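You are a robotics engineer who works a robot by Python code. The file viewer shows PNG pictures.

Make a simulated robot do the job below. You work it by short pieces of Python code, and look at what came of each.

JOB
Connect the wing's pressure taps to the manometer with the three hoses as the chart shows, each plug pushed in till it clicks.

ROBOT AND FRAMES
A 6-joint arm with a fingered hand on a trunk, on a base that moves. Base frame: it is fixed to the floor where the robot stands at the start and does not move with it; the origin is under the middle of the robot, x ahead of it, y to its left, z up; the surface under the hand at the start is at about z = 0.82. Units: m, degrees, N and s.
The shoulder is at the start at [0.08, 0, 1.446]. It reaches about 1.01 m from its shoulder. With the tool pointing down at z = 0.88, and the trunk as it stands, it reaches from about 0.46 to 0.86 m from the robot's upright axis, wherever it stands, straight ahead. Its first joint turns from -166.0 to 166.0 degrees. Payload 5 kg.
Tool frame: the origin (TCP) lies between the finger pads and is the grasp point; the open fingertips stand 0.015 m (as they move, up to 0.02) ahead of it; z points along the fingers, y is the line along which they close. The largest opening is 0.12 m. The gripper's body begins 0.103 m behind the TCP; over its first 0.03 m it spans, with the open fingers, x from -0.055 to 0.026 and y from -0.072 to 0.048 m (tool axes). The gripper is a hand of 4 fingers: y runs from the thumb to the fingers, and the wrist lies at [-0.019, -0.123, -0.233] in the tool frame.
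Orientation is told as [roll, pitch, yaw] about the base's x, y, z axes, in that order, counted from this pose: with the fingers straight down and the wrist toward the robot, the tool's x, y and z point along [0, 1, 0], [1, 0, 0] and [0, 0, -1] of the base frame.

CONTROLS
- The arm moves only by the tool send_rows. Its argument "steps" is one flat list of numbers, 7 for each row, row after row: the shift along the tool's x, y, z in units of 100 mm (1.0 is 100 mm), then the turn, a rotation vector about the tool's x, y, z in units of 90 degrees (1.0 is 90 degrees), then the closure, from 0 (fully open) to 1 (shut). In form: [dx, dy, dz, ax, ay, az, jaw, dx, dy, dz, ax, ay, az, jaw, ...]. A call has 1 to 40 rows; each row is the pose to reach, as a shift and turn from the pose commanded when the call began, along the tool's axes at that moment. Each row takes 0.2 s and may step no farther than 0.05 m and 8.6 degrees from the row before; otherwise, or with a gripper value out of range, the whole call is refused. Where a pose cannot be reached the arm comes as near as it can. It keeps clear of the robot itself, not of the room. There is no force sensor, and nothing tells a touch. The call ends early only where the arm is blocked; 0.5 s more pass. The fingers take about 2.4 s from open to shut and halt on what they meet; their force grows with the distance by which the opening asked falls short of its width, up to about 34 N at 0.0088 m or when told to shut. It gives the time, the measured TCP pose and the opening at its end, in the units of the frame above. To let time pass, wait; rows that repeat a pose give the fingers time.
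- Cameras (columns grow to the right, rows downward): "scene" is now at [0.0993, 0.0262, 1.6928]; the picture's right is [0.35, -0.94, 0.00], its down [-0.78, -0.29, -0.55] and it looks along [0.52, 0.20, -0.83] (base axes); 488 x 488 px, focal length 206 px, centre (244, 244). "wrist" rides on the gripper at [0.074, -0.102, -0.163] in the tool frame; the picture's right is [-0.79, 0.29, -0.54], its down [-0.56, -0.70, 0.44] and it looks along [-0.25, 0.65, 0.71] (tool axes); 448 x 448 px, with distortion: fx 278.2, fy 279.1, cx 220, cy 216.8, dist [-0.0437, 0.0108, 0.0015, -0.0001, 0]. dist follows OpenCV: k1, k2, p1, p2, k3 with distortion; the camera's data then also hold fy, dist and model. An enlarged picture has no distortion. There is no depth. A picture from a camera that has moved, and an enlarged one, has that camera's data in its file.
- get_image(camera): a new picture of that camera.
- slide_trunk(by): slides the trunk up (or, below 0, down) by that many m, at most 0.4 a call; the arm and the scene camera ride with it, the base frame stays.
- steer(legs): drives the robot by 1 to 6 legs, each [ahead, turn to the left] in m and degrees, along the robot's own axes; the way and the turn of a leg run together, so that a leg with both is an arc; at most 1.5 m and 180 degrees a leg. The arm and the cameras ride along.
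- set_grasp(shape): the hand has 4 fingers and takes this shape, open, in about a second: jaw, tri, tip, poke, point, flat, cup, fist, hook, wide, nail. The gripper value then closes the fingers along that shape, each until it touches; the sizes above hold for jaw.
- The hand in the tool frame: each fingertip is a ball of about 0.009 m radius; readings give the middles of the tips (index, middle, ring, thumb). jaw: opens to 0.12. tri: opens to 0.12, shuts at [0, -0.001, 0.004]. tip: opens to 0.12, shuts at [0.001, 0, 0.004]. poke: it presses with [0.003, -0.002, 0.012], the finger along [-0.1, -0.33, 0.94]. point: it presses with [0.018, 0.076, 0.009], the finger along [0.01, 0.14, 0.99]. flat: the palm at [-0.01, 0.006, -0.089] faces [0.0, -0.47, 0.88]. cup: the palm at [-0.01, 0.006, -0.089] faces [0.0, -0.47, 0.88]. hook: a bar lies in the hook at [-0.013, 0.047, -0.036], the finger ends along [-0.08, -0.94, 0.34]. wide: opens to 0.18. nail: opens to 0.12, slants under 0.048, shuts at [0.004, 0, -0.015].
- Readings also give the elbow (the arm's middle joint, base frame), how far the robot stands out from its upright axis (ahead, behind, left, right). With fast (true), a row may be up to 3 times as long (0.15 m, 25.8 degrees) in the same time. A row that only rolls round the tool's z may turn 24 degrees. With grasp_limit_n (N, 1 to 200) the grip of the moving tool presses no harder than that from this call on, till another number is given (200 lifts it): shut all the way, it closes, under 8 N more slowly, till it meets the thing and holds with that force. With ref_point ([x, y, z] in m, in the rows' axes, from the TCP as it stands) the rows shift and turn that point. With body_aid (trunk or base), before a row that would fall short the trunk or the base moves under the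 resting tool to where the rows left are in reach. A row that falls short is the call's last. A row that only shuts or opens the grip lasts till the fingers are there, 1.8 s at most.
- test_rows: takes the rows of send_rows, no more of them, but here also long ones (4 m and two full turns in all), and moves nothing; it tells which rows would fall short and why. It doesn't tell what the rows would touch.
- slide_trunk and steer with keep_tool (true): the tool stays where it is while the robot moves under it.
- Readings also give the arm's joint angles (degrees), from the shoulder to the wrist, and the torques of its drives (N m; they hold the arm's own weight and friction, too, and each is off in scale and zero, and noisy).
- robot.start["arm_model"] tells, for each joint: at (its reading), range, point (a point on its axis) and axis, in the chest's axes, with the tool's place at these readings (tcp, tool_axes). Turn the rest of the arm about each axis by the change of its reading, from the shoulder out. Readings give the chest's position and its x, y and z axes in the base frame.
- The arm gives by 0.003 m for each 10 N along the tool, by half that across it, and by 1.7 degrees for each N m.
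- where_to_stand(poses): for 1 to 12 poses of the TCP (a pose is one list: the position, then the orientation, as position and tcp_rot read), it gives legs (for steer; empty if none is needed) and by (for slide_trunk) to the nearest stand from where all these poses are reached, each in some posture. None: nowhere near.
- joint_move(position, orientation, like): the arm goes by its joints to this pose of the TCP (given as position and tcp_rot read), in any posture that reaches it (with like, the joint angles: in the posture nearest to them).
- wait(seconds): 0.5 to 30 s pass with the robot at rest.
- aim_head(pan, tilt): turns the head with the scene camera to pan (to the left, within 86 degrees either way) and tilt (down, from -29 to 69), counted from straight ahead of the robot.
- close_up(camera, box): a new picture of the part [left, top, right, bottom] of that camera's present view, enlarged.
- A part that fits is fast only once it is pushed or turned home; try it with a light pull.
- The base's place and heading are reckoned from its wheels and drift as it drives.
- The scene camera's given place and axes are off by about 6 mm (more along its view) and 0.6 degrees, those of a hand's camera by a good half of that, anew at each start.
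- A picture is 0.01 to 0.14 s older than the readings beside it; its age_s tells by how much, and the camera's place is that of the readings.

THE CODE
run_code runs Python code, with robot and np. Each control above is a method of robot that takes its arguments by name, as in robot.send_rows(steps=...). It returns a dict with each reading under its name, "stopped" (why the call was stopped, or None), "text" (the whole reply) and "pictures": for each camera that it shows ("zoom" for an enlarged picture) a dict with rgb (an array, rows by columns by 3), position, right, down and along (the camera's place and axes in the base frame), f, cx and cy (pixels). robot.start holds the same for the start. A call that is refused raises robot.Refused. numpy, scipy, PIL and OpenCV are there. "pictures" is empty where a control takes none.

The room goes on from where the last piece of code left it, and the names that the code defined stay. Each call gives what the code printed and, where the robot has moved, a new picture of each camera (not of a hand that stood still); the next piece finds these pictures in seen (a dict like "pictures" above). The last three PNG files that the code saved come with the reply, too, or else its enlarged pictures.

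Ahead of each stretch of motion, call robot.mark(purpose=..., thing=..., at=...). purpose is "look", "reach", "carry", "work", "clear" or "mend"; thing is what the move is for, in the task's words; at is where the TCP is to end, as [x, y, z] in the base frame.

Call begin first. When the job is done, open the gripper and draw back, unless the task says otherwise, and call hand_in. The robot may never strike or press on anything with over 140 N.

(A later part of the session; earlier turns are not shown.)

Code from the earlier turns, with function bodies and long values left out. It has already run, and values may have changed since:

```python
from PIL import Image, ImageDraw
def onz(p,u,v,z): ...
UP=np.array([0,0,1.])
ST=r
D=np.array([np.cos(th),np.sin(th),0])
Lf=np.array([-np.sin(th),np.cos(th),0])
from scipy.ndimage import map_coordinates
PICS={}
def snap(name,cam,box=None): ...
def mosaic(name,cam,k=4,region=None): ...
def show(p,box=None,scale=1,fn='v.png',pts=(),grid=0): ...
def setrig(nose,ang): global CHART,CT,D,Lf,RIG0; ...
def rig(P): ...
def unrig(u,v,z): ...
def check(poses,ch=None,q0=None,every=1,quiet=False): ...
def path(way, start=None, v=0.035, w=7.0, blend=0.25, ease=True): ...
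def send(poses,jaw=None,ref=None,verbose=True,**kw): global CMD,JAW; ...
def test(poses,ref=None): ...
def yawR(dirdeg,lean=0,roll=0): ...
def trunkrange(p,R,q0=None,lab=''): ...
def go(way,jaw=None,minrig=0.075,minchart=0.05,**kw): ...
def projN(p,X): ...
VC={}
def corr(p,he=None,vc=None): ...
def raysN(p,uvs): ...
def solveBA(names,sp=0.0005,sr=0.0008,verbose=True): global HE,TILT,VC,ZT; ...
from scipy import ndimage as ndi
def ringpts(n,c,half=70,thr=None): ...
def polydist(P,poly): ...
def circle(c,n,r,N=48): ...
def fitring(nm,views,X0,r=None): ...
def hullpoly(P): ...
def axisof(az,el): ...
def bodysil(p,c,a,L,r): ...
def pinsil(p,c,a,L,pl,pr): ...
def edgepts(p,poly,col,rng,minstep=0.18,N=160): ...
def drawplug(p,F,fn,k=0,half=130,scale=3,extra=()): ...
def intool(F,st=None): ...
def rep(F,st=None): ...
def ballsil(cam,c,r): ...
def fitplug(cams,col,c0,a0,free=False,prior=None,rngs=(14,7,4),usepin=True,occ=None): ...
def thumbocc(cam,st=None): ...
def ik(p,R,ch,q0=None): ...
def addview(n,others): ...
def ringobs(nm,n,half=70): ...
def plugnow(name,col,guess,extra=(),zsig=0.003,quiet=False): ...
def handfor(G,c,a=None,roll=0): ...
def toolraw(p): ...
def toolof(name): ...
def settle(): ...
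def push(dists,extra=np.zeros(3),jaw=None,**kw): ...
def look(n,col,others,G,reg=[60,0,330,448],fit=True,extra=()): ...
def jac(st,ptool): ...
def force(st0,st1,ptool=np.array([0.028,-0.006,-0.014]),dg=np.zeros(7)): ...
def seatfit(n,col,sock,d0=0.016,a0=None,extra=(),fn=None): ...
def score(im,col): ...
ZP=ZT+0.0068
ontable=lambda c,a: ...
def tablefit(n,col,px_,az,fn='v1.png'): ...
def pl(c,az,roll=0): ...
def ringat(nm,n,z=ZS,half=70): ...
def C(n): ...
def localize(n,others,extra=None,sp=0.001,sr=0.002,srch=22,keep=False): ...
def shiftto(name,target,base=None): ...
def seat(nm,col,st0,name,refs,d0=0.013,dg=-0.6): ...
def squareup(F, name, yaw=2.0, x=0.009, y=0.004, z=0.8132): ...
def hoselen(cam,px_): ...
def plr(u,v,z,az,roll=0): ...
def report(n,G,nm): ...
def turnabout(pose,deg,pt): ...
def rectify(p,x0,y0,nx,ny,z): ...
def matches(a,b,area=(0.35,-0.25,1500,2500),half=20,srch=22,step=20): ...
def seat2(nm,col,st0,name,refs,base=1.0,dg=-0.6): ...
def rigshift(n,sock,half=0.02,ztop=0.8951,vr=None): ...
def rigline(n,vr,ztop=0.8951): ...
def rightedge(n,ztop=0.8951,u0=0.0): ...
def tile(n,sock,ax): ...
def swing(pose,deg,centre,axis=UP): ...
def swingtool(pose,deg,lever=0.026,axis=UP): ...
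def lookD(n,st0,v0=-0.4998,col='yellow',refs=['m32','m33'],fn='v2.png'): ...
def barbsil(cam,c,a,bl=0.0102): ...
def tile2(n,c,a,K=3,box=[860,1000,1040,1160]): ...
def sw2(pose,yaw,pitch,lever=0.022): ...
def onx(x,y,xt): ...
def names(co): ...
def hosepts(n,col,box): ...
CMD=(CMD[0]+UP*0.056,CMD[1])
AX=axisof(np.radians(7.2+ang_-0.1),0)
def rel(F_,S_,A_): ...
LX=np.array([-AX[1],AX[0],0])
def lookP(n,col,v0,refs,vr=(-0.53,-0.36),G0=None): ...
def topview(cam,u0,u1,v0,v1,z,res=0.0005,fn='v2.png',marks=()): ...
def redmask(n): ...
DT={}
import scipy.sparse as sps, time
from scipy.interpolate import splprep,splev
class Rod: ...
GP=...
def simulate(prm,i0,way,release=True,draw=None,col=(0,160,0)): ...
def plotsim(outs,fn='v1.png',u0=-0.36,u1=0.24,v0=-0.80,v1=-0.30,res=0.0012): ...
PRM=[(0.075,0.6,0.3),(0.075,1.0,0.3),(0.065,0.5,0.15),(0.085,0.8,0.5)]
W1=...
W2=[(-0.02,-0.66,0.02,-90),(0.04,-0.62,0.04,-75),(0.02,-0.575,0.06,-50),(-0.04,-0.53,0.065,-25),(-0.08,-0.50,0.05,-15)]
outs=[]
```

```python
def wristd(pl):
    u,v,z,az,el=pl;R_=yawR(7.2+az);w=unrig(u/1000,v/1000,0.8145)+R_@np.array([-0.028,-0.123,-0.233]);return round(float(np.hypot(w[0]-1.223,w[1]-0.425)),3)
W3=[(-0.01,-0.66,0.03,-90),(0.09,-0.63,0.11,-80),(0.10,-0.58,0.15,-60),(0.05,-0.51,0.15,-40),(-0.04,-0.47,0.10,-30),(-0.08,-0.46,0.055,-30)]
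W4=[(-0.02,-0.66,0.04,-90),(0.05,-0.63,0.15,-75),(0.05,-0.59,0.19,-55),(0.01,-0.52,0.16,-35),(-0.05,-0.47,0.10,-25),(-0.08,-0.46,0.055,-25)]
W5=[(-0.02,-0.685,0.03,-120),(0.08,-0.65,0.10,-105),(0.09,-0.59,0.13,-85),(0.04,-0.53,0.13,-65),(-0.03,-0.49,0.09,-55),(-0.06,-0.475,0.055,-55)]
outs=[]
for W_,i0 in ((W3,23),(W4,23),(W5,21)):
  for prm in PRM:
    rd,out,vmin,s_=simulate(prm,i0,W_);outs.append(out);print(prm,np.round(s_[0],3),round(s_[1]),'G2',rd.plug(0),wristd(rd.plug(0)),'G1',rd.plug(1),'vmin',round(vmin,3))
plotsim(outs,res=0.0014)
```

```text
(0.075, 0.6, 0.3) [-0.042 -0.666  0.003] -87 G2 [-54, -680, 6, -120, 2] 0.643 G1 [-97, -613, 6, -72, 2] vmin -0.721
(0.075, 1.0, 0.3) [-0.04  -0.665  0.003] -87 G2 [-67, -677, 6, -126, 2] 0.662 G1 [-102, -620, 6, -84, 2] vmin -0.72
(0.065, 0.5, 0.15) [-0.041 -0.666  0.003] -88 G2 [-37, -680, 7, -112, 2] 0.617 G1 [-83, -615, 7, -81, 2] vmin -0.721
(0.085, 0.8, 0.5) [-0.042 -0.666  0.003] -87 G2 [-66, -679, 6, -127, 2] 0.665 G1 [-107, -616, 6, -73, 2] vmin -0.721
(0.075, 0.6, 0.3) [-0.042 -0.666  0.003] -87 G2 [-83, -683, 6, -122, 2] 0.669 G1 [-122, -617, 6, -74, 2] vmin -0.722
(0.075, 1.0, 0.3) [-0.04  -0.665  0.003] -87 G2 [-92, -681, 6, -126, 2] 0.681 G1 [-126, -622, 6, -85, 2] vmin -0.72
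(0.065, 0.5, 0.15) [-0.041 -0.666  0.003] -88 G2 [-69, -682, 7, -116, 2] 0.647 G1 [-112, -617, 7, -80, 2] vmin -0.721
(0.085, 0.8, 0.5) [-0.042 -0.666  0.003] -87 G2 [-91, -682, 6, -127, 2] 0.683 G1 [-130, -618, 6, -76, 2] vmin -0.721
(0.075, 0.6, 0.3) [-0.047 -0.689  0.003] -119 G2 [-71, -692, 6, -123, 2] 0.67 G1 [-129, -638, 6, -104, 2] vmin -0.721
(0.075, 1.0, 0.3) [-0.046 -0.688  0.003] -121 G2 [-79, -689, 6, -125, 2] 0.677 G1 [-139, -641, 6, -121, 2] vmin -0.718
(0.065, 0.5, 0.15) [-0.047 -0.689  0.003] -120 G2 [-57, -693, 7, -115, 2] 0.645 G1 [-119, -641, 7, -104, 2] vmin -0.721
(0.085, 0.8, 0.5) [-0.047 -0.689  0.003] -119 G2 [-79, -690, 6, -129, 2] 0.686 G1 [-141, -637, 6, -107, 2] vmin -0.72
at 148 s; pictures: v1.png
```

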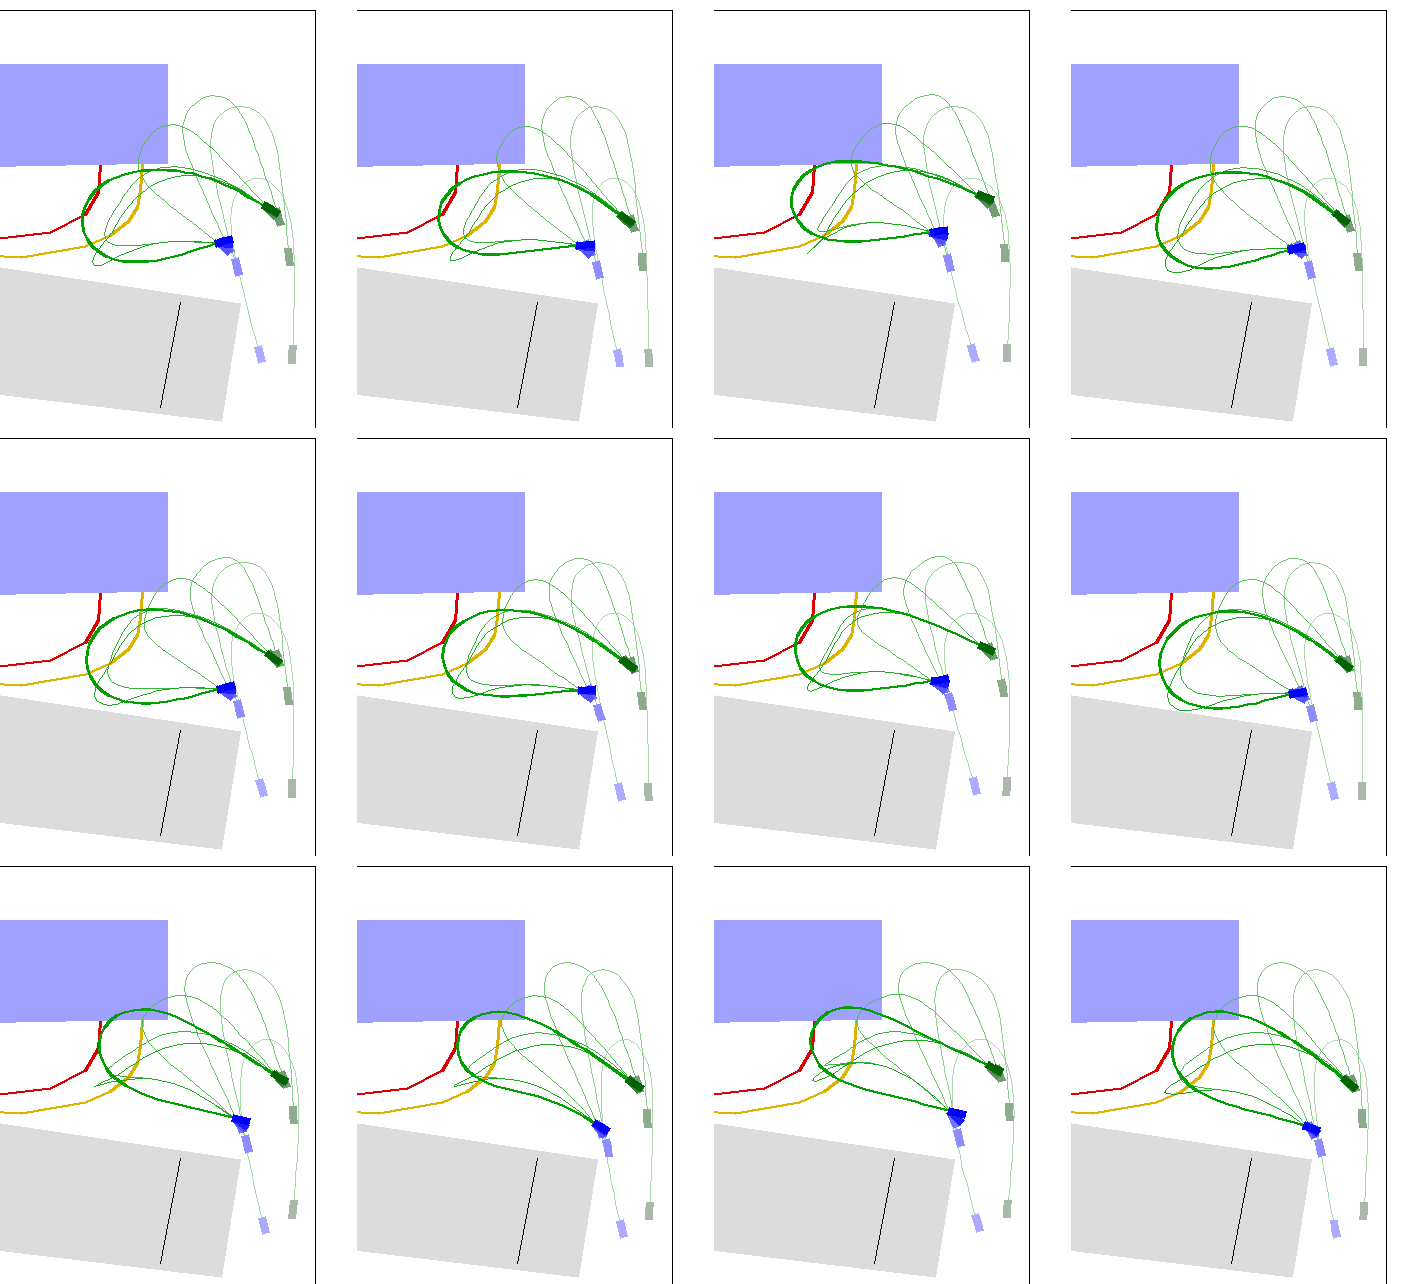

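```python
hp=lambda u,v,h,az:(unrig(u,v,0.812+h)-yawR(7.2+az)[:,0]*0.004,yawR(7.2+az))
pc,Rcm=CMD
p1=pc+AX*0.005+LX*0.0005
app=[(p1+UP*0.03-AX*0.003,Rcm),(p1+UP*0.058-AX*0.008,Rcm),(unrig(-0.03,-0.55,0.915),yawR(7.2-45)),hp(-0.0365,-0.666,0.06,-90),hp(-0.0365,-0.666,0.003,-90)]
ps=path(app,start=(p1,Rcm));W,Q=check(ps);print(test(ps,CMD))
ps2=path([hp(*w_) for w_ in W3],start=app[-1],v=0.025,w=5);W,Q2=check(ps2,q0=Q[-1]);print(len(ps2))
trunkrange(*hp(-0.0365,-0.666,0.003,-90),Q[-1],'apex')
for pl in [(-54,-680,-120),(-67,-677,-127),(-37,-680,-112)]:
    trunkrange(unrig(pl[0]/1000,pl[1]/1000,0.8145)-yawR(7.2+pl[2])[:,0]*0.009,yawR(7.2+pl[2]),Q[-1],str(pl))
```

```text
{'err': np.float64(0.0), 'arm_rig': np.float64(0.092), 'arm_chart': np.float64(0.147), 'cam_chart': np.float64(0.239), 'cam_rig': np.float64(0.072), 'hand_chart': np.float64(0.109)} q end [-73.  29.   0.  61. -29. -66.  53.] elbow 61.0 96.0 J5 97.0 J6 75.0
every row is in reach
{'err': np.float64(0.0), 'arm_rig': np.float64(0.096), 'arm_chart': np.float64(0.143), 'cam_chart': np.float64(0.229), 'cam_rig': np.float64(0.095), 'hand_chart': np.float64(0.086)} q end [-39.  22.   0.  81.  27. -78. -47.] elbow 64.0 119.0 J5 91.0 J6 52.0
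24
apex 1.24(e85,w91,r39,c315) 1.26(e83,w88,r43,c315) 1.28(e81,w86,r48,c315) 1.30(e79,w83,r54,c315) 1.32(e77,w80,r60,c315) 1.34(e74,w78,r67,c315) 1.36(e71,w75,r74,c315) 1.38(e68,w72,r81,c315) 1.40(e65,w69,r89,c315) 1.42(e61,w66,r98,c315) 1.44(e57,w63,r105,c315) 1.46(e52,w59,r112,c315) 1.48(e46,w55,r120,c315) 1.50(e39,w51,r129,c315) 1.52(e30,w46,r137,c315) J6 82.0
(-54, -680, -120) 1.24(e66,w99,r59,c309) 1.26(e64,w97,r64,c309) 1.28(e61,w95,r70,c309) 1.30(e59,w92,r77,c309) 1.32(e56,w90,r86,c309) 1.34(e52,w87,r96,c309) 1.36(e48,w84,r107,c309) 1.38(e44,w81,r118,c309) 1.40(e38,w77,r131,c309) 1.42(e30,w73,r147,c309) 1.44(e11,w64,r176,c309) J6 105.0
(-67, -677, -127) 1.24(e59,w100,r61,c296) 1.26(e56,w98,r67,c296) 1.28(e54,w96,r74,c296) 1.30(e51,w93,r83,c296) 1.32(e47,w90,r94,c296) 1.34(e43,w87,r106,c296) 1.36(e38,w84,r120,c296) 1.38(e31,w80,r138,c296) 1.40(e19,w74,r161,c296) J6 109.0
(-37, -680, -112) 1.24(e74,w98,r63,c325) 1.26(e72,w96,r66,c325) 1.28(e70,w94,r70,c325) 1.30(e67,w91,r75,c325) 1.32(e65,w89,r81,c325) 1.34(e62,w86,r88,c325) 1.36(e59,w83,r96,c325) 1.38(e55,w81,r105,c325) 1.40(e51,w78,r115,c325) 1.42(e46,w74,r126,c325) 1.44(e39,w70,r136,c325) 1.46(e31,w66,r149,c325) 1.48(e11,w57,r173,c325) J6 101.0
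at 148 s; pictures: scene, wrist
```

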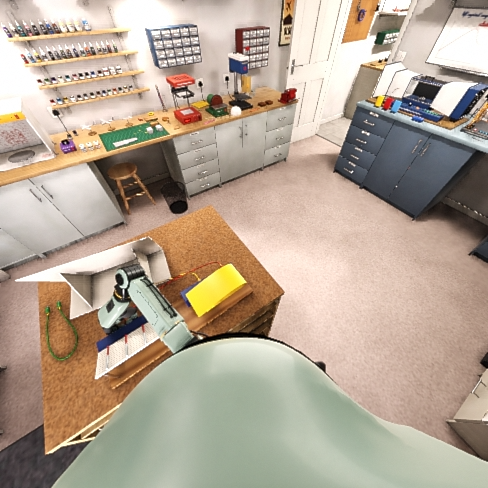

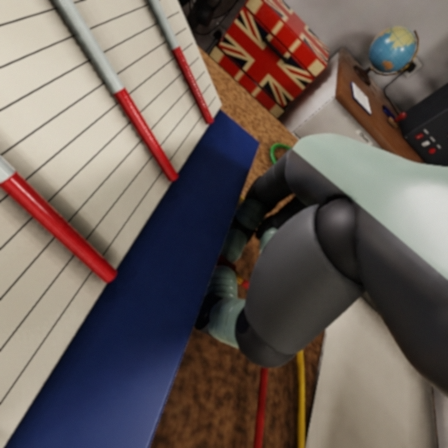

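```python
robot.mark(purpose='clear',thing='red plug in port C',at=[float(x) for x in p1+UP*0.058-AX*0.008])
send([(p1,Rcm),(p1,Rcm)],[1.0,0.84],ref=CMD)
hov=hp(-0.0365,-0.666,0.04,-90)
robot.mark(purpose='reach',thing='green hose, at its bend',at=[float(x) for x in hp(-0.0365,-0.666,0.0025,-90)[0]])
go(app[:3]+[hp(-0.0365,-0.655,0.075,-85),hov],start=CMD,ref=CMD,v=0.03,w=7)
settle();mosaic('m60','wrist',4,[0,0,448,448]);localize('m60',['m31','m32','m33','m44','m53'],sp=0.002,sr=0.004)
show(PICS['m60'],None,0.55,'v1.png',grid=100)
zs=snap('s60','scene',[40,230,200,390]);Image.fromarray(zs['rgb']).resize((900,900),Image.BICUBIC).save('v2.png')
```

```text
t 150.0 stopped None pos [0.7634 0.1438 0.8475] rot [-1.6, -0.2, -81.7] err mm [-0.5  1.4  1.7] deg [-0.25 -0.28  0.01] gap 0.021 chest z 1.4213
  q [-37.2, 20.0, 0.0, 81.4, 36.4, -92.1, -76.7] tau [-0.36, 20.36, 0.57, 7.95, 1.75, 0.02, 0.02] tips [0.0039, 0.0192, -0.0146] [0.0035, -0.0205, -0.017] {"joints allow a turn about the tool's z of": [180.0, -100.0]}
{'err': np.float64(0.0), 'arm_rig': np.float64(0.091), 'arm_chart': np.float64(0.147), 'cam_chart': np.float64(0.239), 'cam_rig': np.float64(0.07), 'hand_chart': np.float64(0.108)} q end [-74.  29.   0.  68. -28. -72.  50.] elbow 68.0 96.0 J5 98.0 J6 76.0
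t 154.0 stopped None pos [ 0.7721 -0.0761  0.8528] rot [0.4, 0.2, -172.6] err mm [1.5 1.2 0.8] deg [-0.37 -0.25  0.2 ] gap 0.0198 chest z 1.4213
  q [-73.4, 28.3, 0.0, 69.1, -27.0, -71.9, 49.3] tau [-0.1, 26.41, 0.64, 8.87, -1.15, 0.67, -0.05] tips [0.0039, 0.0192, -0.0146] [0.0035, -0.0205, -0.017] {"joints allow a turn about the tool's z of": [50.0, -110.0]}
m60 400 corr mm [-0.7  -2.63 -0.35] deg [-0.048 -0.078  0.023] rms 0.55
at 154 s; pictures: scene, wrist, v1.png, v2.png
```

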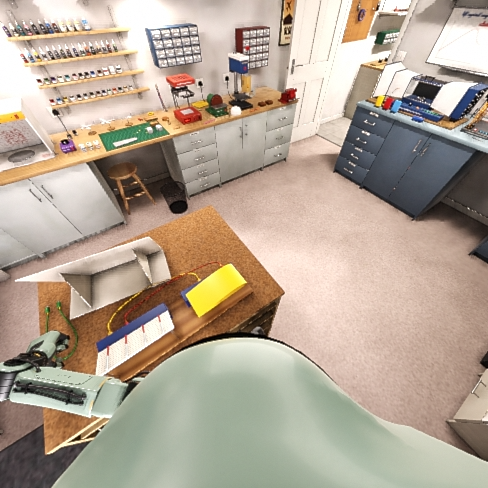

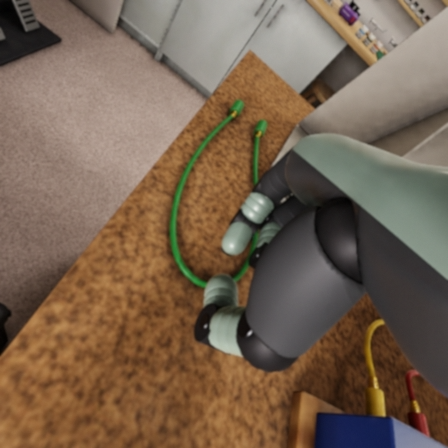

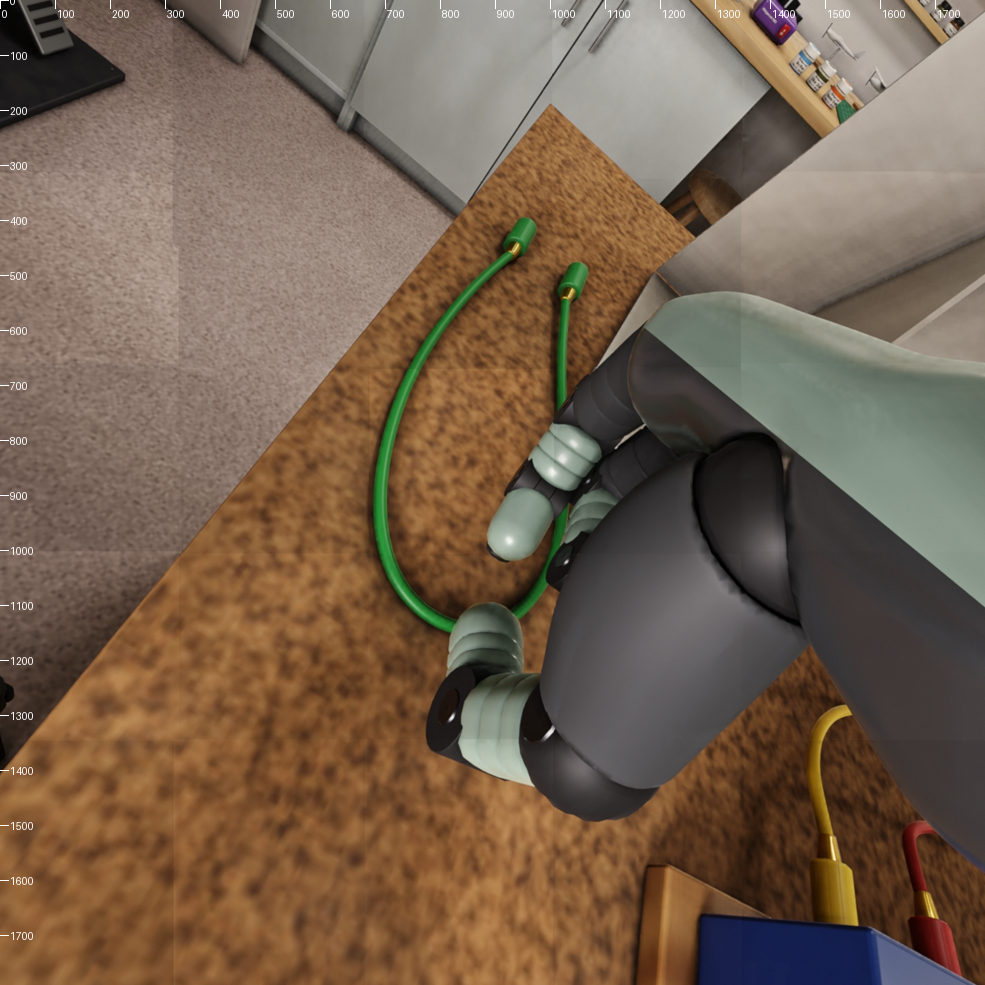

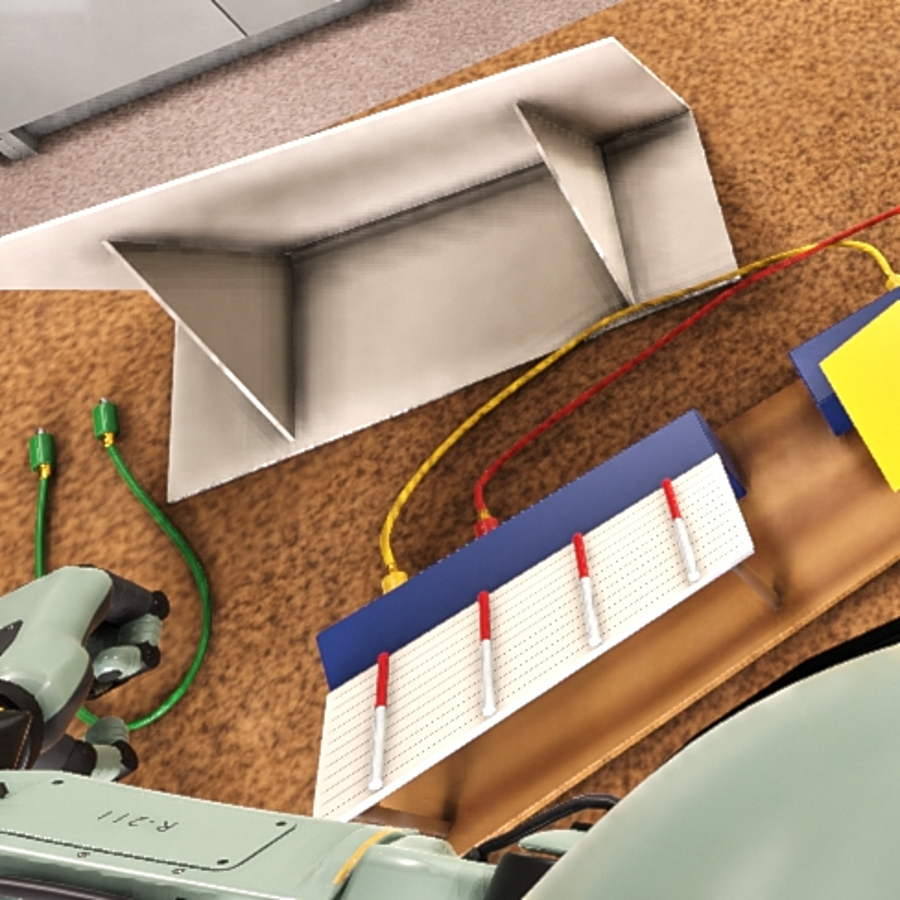

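```python
cam=C('m60');pv,Rv=toolof('m60');im=cam['rgb'].astype('f4')
m=(im[...,1]>im[...,0]*1.35+3)&(im[...,1]>im[...,2]*1.35)&(im[...,1]>25);m=ndi.binary_opening(ndi.binary_closing(m,iterations=3),iterations=2)
dt_=ndi.distance_transform_edt(m);sk=(dt_>=ndi.maximum_filter(dt_,3)-0.3)&(dt_>6)
yy,xx=np.nonzero(sk);sel=yy>1000;Pw=np.array([onz(cam,x_,y_,0.8236) for x_,y_ in zip(xx[sel],yy[sel])]);Pt=(Pw-pv)@Rv
g_=np.abs(Pt[:,0]-0.004)<0.032;kq=np.polyfit(Pt[g_,0],Pt[g_,1],2);print(len(Pt),g_.sum(),Pt[g_,0].min(),Pt[g_,0].max(),'y at x=4mm',np.polyval(kq,0.004)*1000,'slope deg',np.degrees(np.polyval(np.polyder(kq),0.004)),'tool',rig(pv))
topview(cam,-0.33,0.05,-0.78,-0.48,0.8236,res=0.0005,fn='v1.png',marks=[rig(pv+Rv@np.array(t))[:2] for t in (ST['fingertips'][0],ST['fingertips'][3])])
```

```text
218 153 -0.002427431505252938 0.030586654936753953 y at x=4mm 1.6466561157563544 slope deg -1.679252902488689 tool [-0.0352 -0.6608  0.8516]
at 154 s; pictures: v1.png
```

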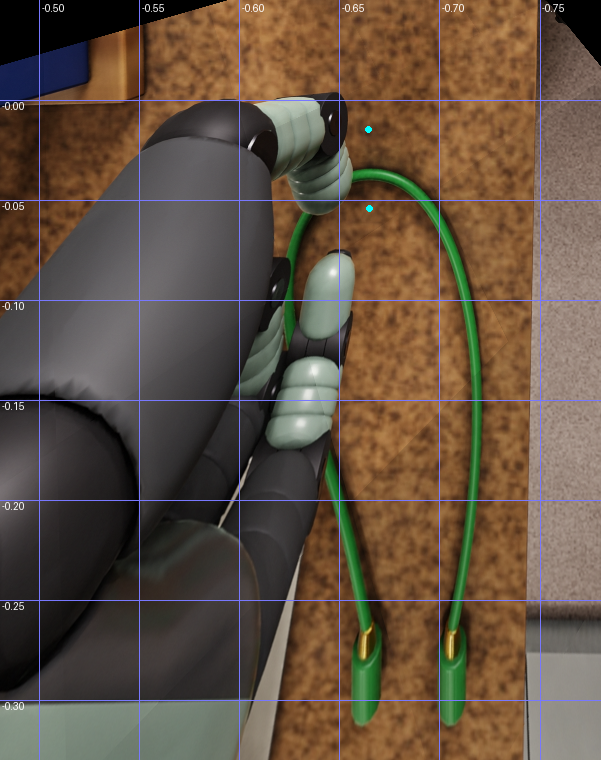

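```python
Rn=yawR(np.degrees(np.arctan2(Rv[1,0],Rv[0,0]))+5)
pn=pv+Rv@np.array([0.0,0.0025,0]);pn[2]=0.8134
tgt=shiftto('m60',(pn,Rn))
go([tgt],start=CMD,ref=CMD,v=0.014,w=3)
send([CMD,CMD],[1.0,1.0],ref=CMD,grasp_limit_n=10)
settle();mosaic('m61','wrist',4,[100,150,300,360]);localize('m61',['m60'],sp=0.003,sr=0.004);print(rig(toolof('m61')[0]))
show(PICS['m61'],[500,700,1200,1340],1.3,'v1.png')
```

```text
{'err': np.float64(0.0), 'arm_rig': np.float64(0.094), 'arm_chart': np.float64(0.31), 'cam_chart': np.float64(0.321), 'cam_rig': np.float64(0.156), 'hand_chart': np.float64(0.184)} q end [-73.  28.   0.  62. -27. -64.  47.] elbow 62.0 67.0 J5 71.0 J6 50.0
t 155.3 stopped None pos [ 0.7679 -0.0771  0.815 ] rot [-0.1, 0.1, -167.8] err mm [-0.3  0.5  1.2] deg [-0.13 -0.31  0.  ] gap 0.0198 chest z 1.4213
  q [-72.5, 28.2, 0.0, 63.1, -26.1, -64.2, 46.8] tau [-0.69, 24.96, 0.49, 8.77, -1.26, 0.48, 0.0] tips [0.0039, 0.0192, -0.0146] [0.0035, -0.0205, -0.017] {"joints allow a turn about the tool's z of": [40.0, -100.0]}
t 157.0 stopped None pos [ 0.768  -0.0769  0.8149] rot [-0.1, 0.1, -167.9] err mm [-0.2  0.7  1.1] deg [-0.13 -0.31 -0.1 ] gap 0.0 chest z 1.4213
  q [-72.5, 28.1, 0.0, 63.2, -26.1, -64.3, 46.8] tau [-0.46, 25.7, 0.46, 8.14, -1.22, 0.59, -0.02] tips [0.0062, 0.0064, -0.0141] [0.0029, -0.0093, -0.0161] {"joints allow a turn about the tool's z of": [40.0, -100.0]}
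m61 96 corr mm [-0.37 -0.23 -0.32] deg [-0.055  0.007 -0.034] rms 0.52
[-0.0383 -0.6605  0.8146]
at 157 s; pictures: scene, wrist, v1.png
```

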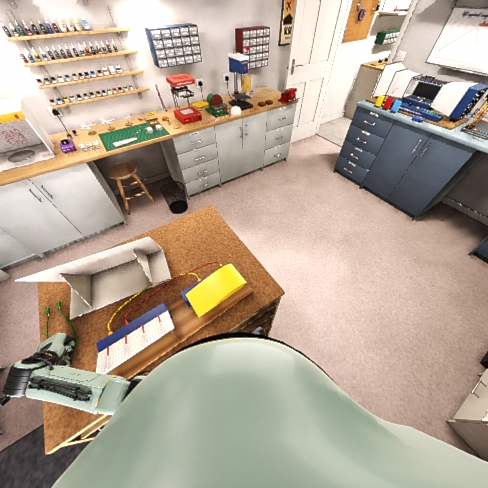

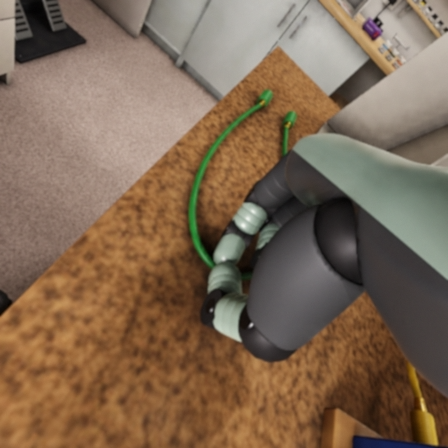

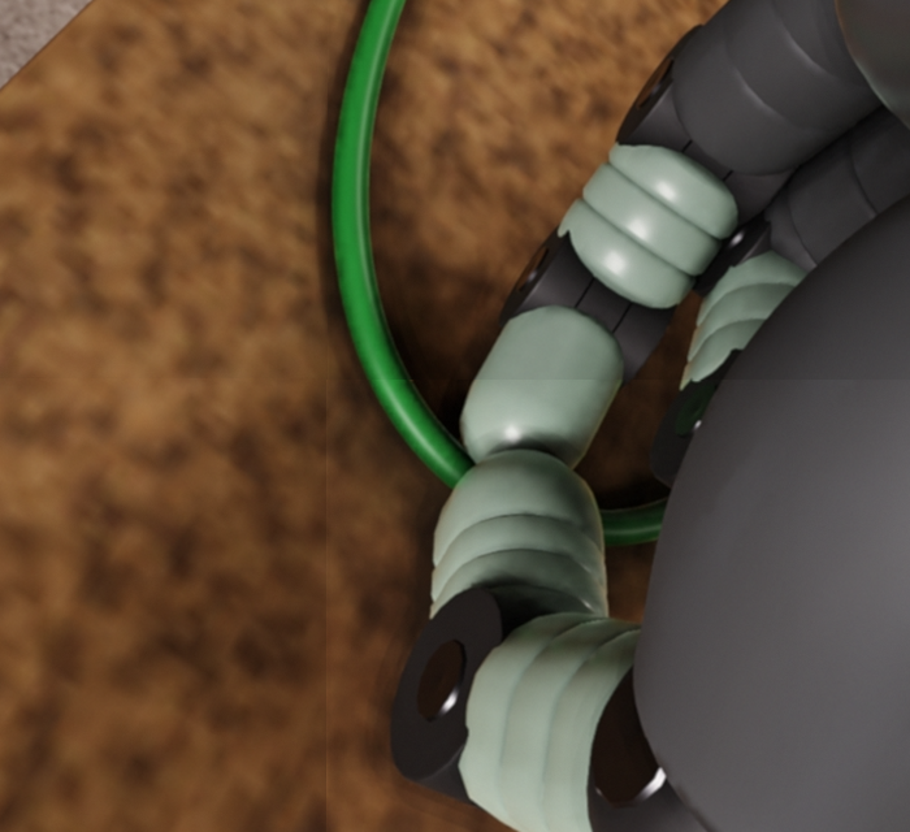

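```python
robot.mark(purpose='carry',thing='green hose: bring its plugs within reach',at=[float(x) for x in hp(-0.08,-0.46,0.055,-25)[0]])
pc,Rcm=CMD
send([(pc+D*a_+UP*b_,Rcm) for a_,b_ in ((0.002,0.003),(0.007,0.009),(0.014,0.016))],ref=CMD)
settle();mosaic('m62','wrist',4,[100,60,330,360])
show(PICS['m62'],[400,240,1320,1440],0.8,'v1.png')
```

```text
t 158.3 stopped None pos [ 0.7835 -0.0756  0.8336] rot [-0.1, 0.1, -167.9] err mm [1.4 0.3 3.8] deg [-0.13 -0.31 -0.1 ] gap 0.0 chest z 1.4213
  q [-73.7, 26.1, 0.0, 69.3, -25.9, -68.4, 46.1] tau [-0.5, 23.85, 0.78, 8.59, -0.97, 0.54, -0.03] tips [0.0062, 0.0064, -0.0141] [0.0024, -0.0108, -0.0157] {"joints allow a turn about the tool's z of": [50.0, -110.0]}
at 158 s; pictures: scene, wrist, v1.png
```

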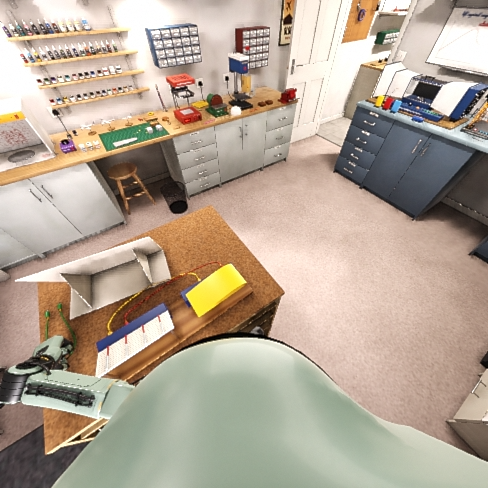

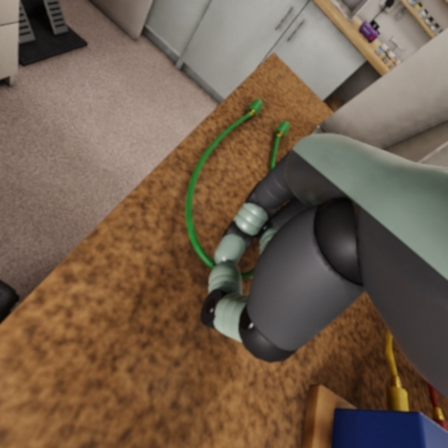

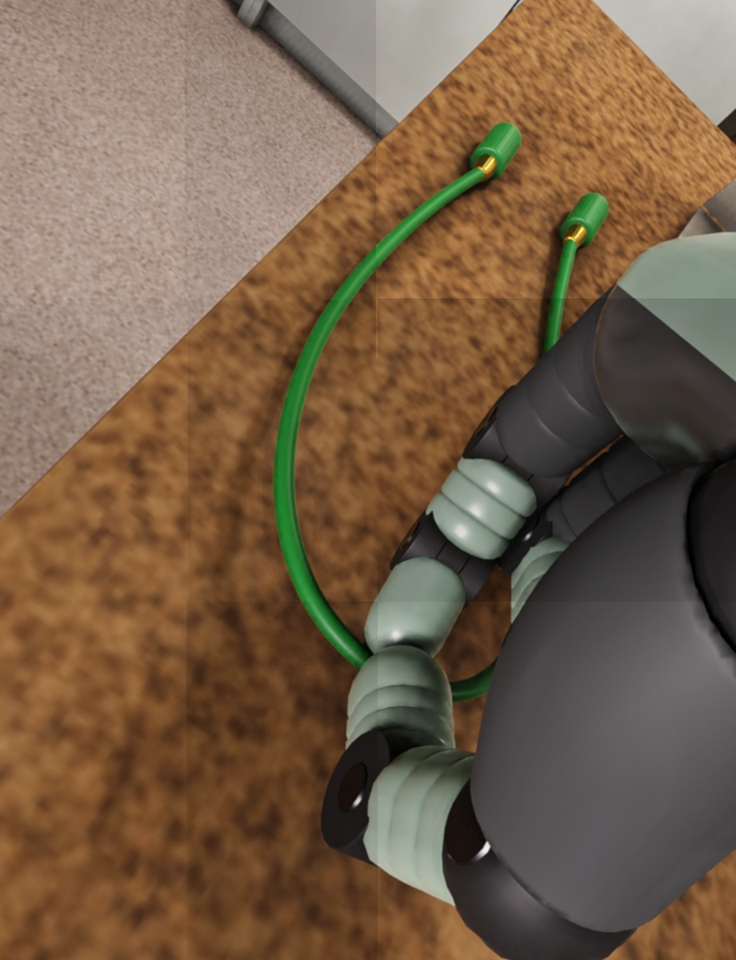

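```python
hq=lambda u,v,h,az:hp(u,v,h,az+5)
go([hq(0.02,-0.652,0.055,-87),hq(0.09,-0.63,0.11,-80),hq(0.10,-0.585,0.15,-62)],start=CMD,ref=CMD,v=0.02,w=5)
settle();mosaic('m63','wrist',3,[0,0,448,448])
zs=snap('s63','scene',[20,270,160,410]);Image.fromarray(zs['rgb']).resize((900,900),Image.BICUBIC).save('v2.png')
show(PICS['m63'],None,0.7,'v1.png',grid=100)
```

```text
{'err': np.float64(0.0), 'arm_rig': np.float64(0.106), 'arm_chart': np.float64(0.327), 'cam_chart': np.float64(0.344), 'cam_rig': np.float64(0.177), 'hand_chart': np.float64(0.203)} q end [-70.   9.   0. 118.  -6. -90.   9.] elbow 70.0 118.0 J5 90.0 J6 45.0
t 161.4 stopped None pos [0.8933 0.0206 0.9639] rot [0.1, -0.3, -139.8] err mm [-0.5  1.3  1.9] deg [-0.27  0.16  0.  ] gap 0.0 chest z 1.4213
  q [-70.3, 8.6, 0.0, 118.3, -6.4, -90.1, 8.7] tau [-0.68, 16.46, 0.65, 7.77, -0.33, 0.83, 0.0] tips [0.0062, 0.0064, -0.0141] [0.0024, -0.0108, -0.0157] {"joints allow a turn about the tool's z of": [60.0, -90.0]}
at 161 s; pictures: scene, wrist, v2.png, v1.png
```

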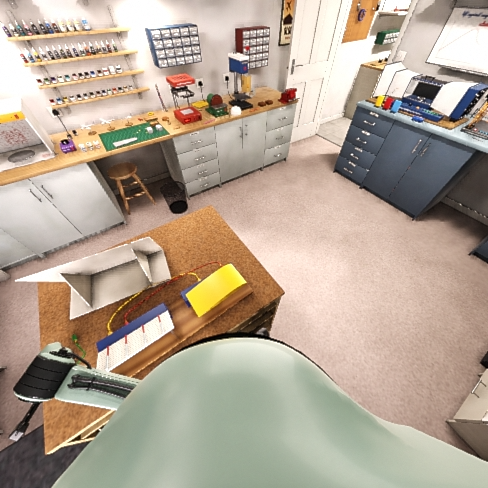

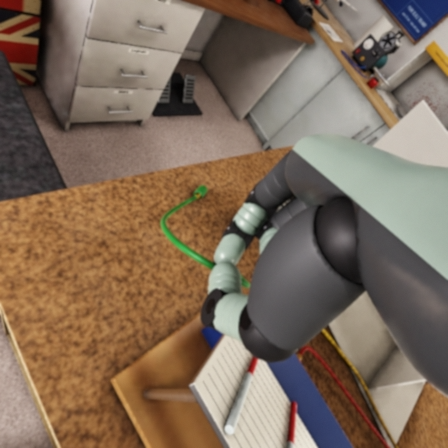

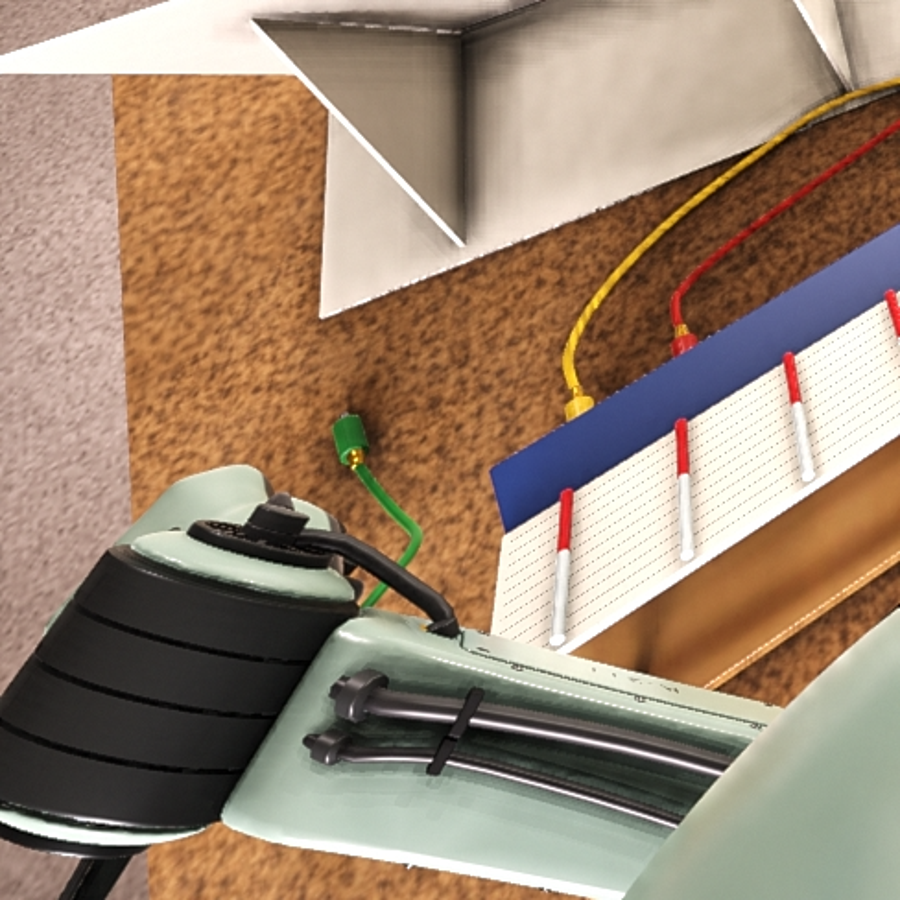

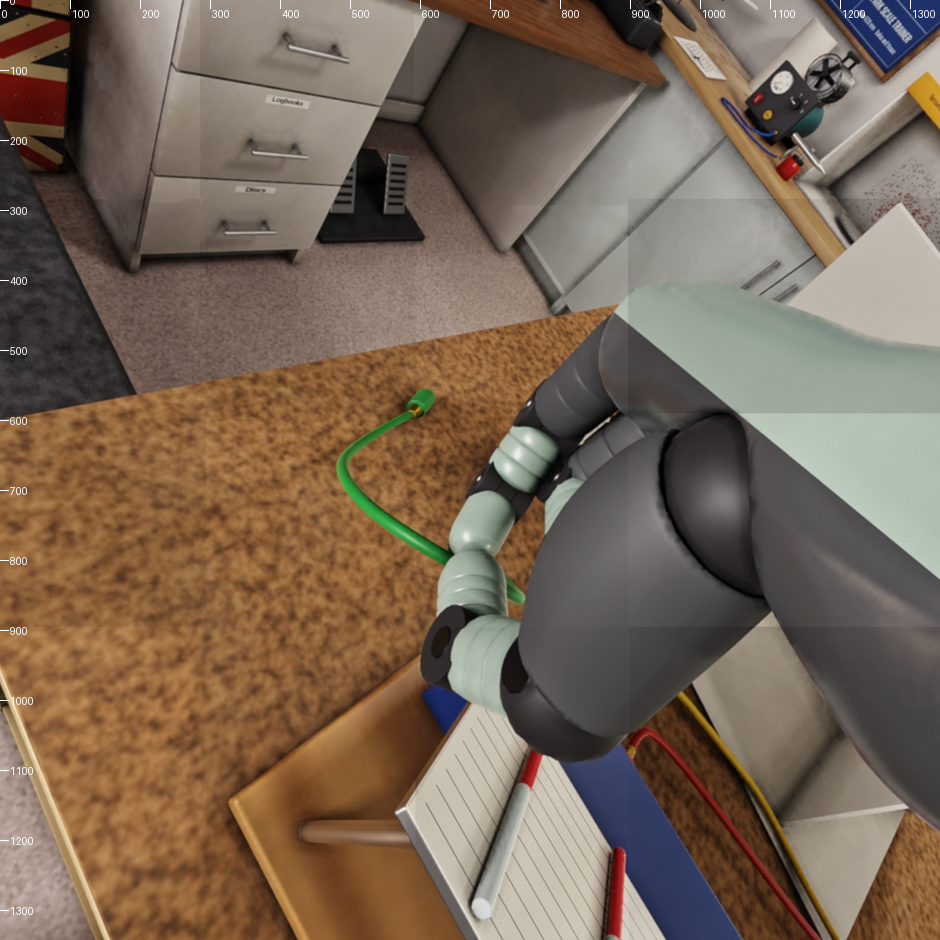

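```python
VC['s63']=VC['s59z'].copy();localize('s63',['m31','m32','m33','m44','m53','m60'],sp=0.006,sr=0.01,keep=True)
sc_=900/PICS['s63']['rgb'].shape[0]
g1=rig(onz(C('s63'),349/sc_,433/sc_,ZP));g1b=rig(onz(C('s63'),358/sc_,466/sc_,ZP+0.002));print('G1',g1,np.degrees(np.arctan2(*(g1-g1b)[[1,0]])))
g2=rig(onz(C('m63'),603,573,ZP));g2b=rig(onz(C('m63'),588,592,ZP+0.002));print('G2',g2,np.degrees(np.arctan2(*(g2-g2b)[[1,0]])))
Wa=[(-0.024,-0.663,0.02,-90),(0.02,-0.652,0.055,-87),(0.09,-0.63,0.11,-80),(0.10,-0.585,0.152,-62)]
Wb=[(0.05,-0.51,0.15,-40),(-0.04,-0.47,0.10,-30),(-0.08,-0.455,0.058,-30)]
outs=[]
for prm in PRM:
    rd,out,vmin,s_=simulate(prm,23,Wa,release=False);print(prm,'now G2',rd.plug(0),'G1',rd.plug(1))
    rd,out,vmin,s_=simulate(prm,23,Wa+Wb);outs.append(out);print('    end G2',rd.plug(0),wristd(rd.plug(0)),'G1',rd.plug(1))
plotsim(outs)
```

```text
s63 400 corr mm [-5.97  1.65 -1.34] deg [-0.479  0.187 -0.049] rms 0.32
G1 [-0.0951 -0.6294  0.8278] -173.78392686525038
G2 [-0.0571 -0.695   0.8278] -155.27837795943984
(0.075, 0.6, 0.3) now G2 [-65, -692, 8, -163, -10] G1 [-102, -618, 8, -156, -11]
    end G2 [-53, -680, 6, -117, 2] 0.637 G1 [-96, -613, 6, -71, 2]
(0.075, 1.0, 0.3) now G2 [-75, -687, 9, -164, -13] G1 [-106, -624, 9, -157, -14]
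    end G2 [-67, -678, 6, -124, 2] 0.658 G1 [-101, -620, 6, -81, 2]
(0.065, 0.5, 0.15) now G2 [-53, -693, 7, -161, -2] G1 [-93, -615, 7, -157, -3]
    end G2 [-36, -680, 7, -109, 2] 0.611 G1 [-82, -615, 7, -79, 2]
(0.085, 0.8, 0.5) now G2 [-74, -690, 9, -164, -15] G1 [-107, -621, 9, -157, -17]
    end G2 [-65, -679, 6, -123, 2] 0.656 G1 [-106, -616, 6, -75, 2]
at 161 s; pictures: v1.png
```

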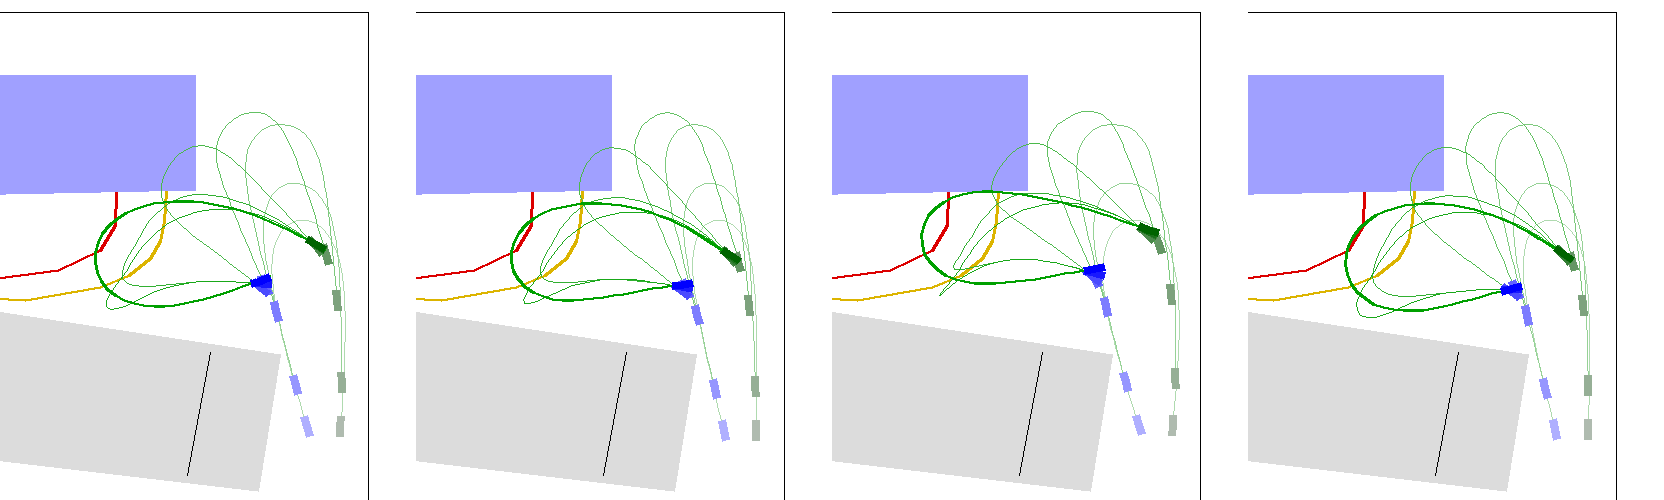

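```python
go([hq(*w_) for w_ in Wb],start=CMD,ref=CMD,v=0.02,w=5)
settle();mosaic('m64','wrist',3,[0,0,448,448])
zs=snap('s64','scene',[20,250,160,390]);Image.fromarray(zs['rgb']).resize((900,900),Image.BICUBIC).save('v2.png')
show(PICS['m64'],None,0.7,'v1.png',grid=100)
```

```text
{'err': np.float64(0.0), 'arm_rig': np.float64(0.099), 'arm_chart': np.float64(0.132), 'cam_chart': np.float64(0.221), 'cam_rig': np.float64(0.101), 'hand_chart': np.float64(0.081)} q end [-38.  23.   0.  80.  29. -80. -52.] elbow 80.0 118.0 J5 92.0 J6 52.0
t 164.8 stopped None pos [0.697  0.1237 0.8692] rot [0.1, -0.3, -107.8] err mm [-0.7 -0.1 -0.8] deg [-0.32 -0.    0.  ] gap 0.0 chest z 1.4213
  q [-38.1, 23.5, 0.0, 79.8, 29.6, -80.3, -52.4] tau [-0.59, 23.24, 0.39, 7.76, 1.42, 0.43, -0.11] tips [0.0062, 0.0064, -0.0141] [0.0024, -0.0108, -0.0157] {"joints allow a turn about the tool's z of": [170.0, -70.0]}
at 165 s; pictures: scene, wrist, v2.png, v1.png
```

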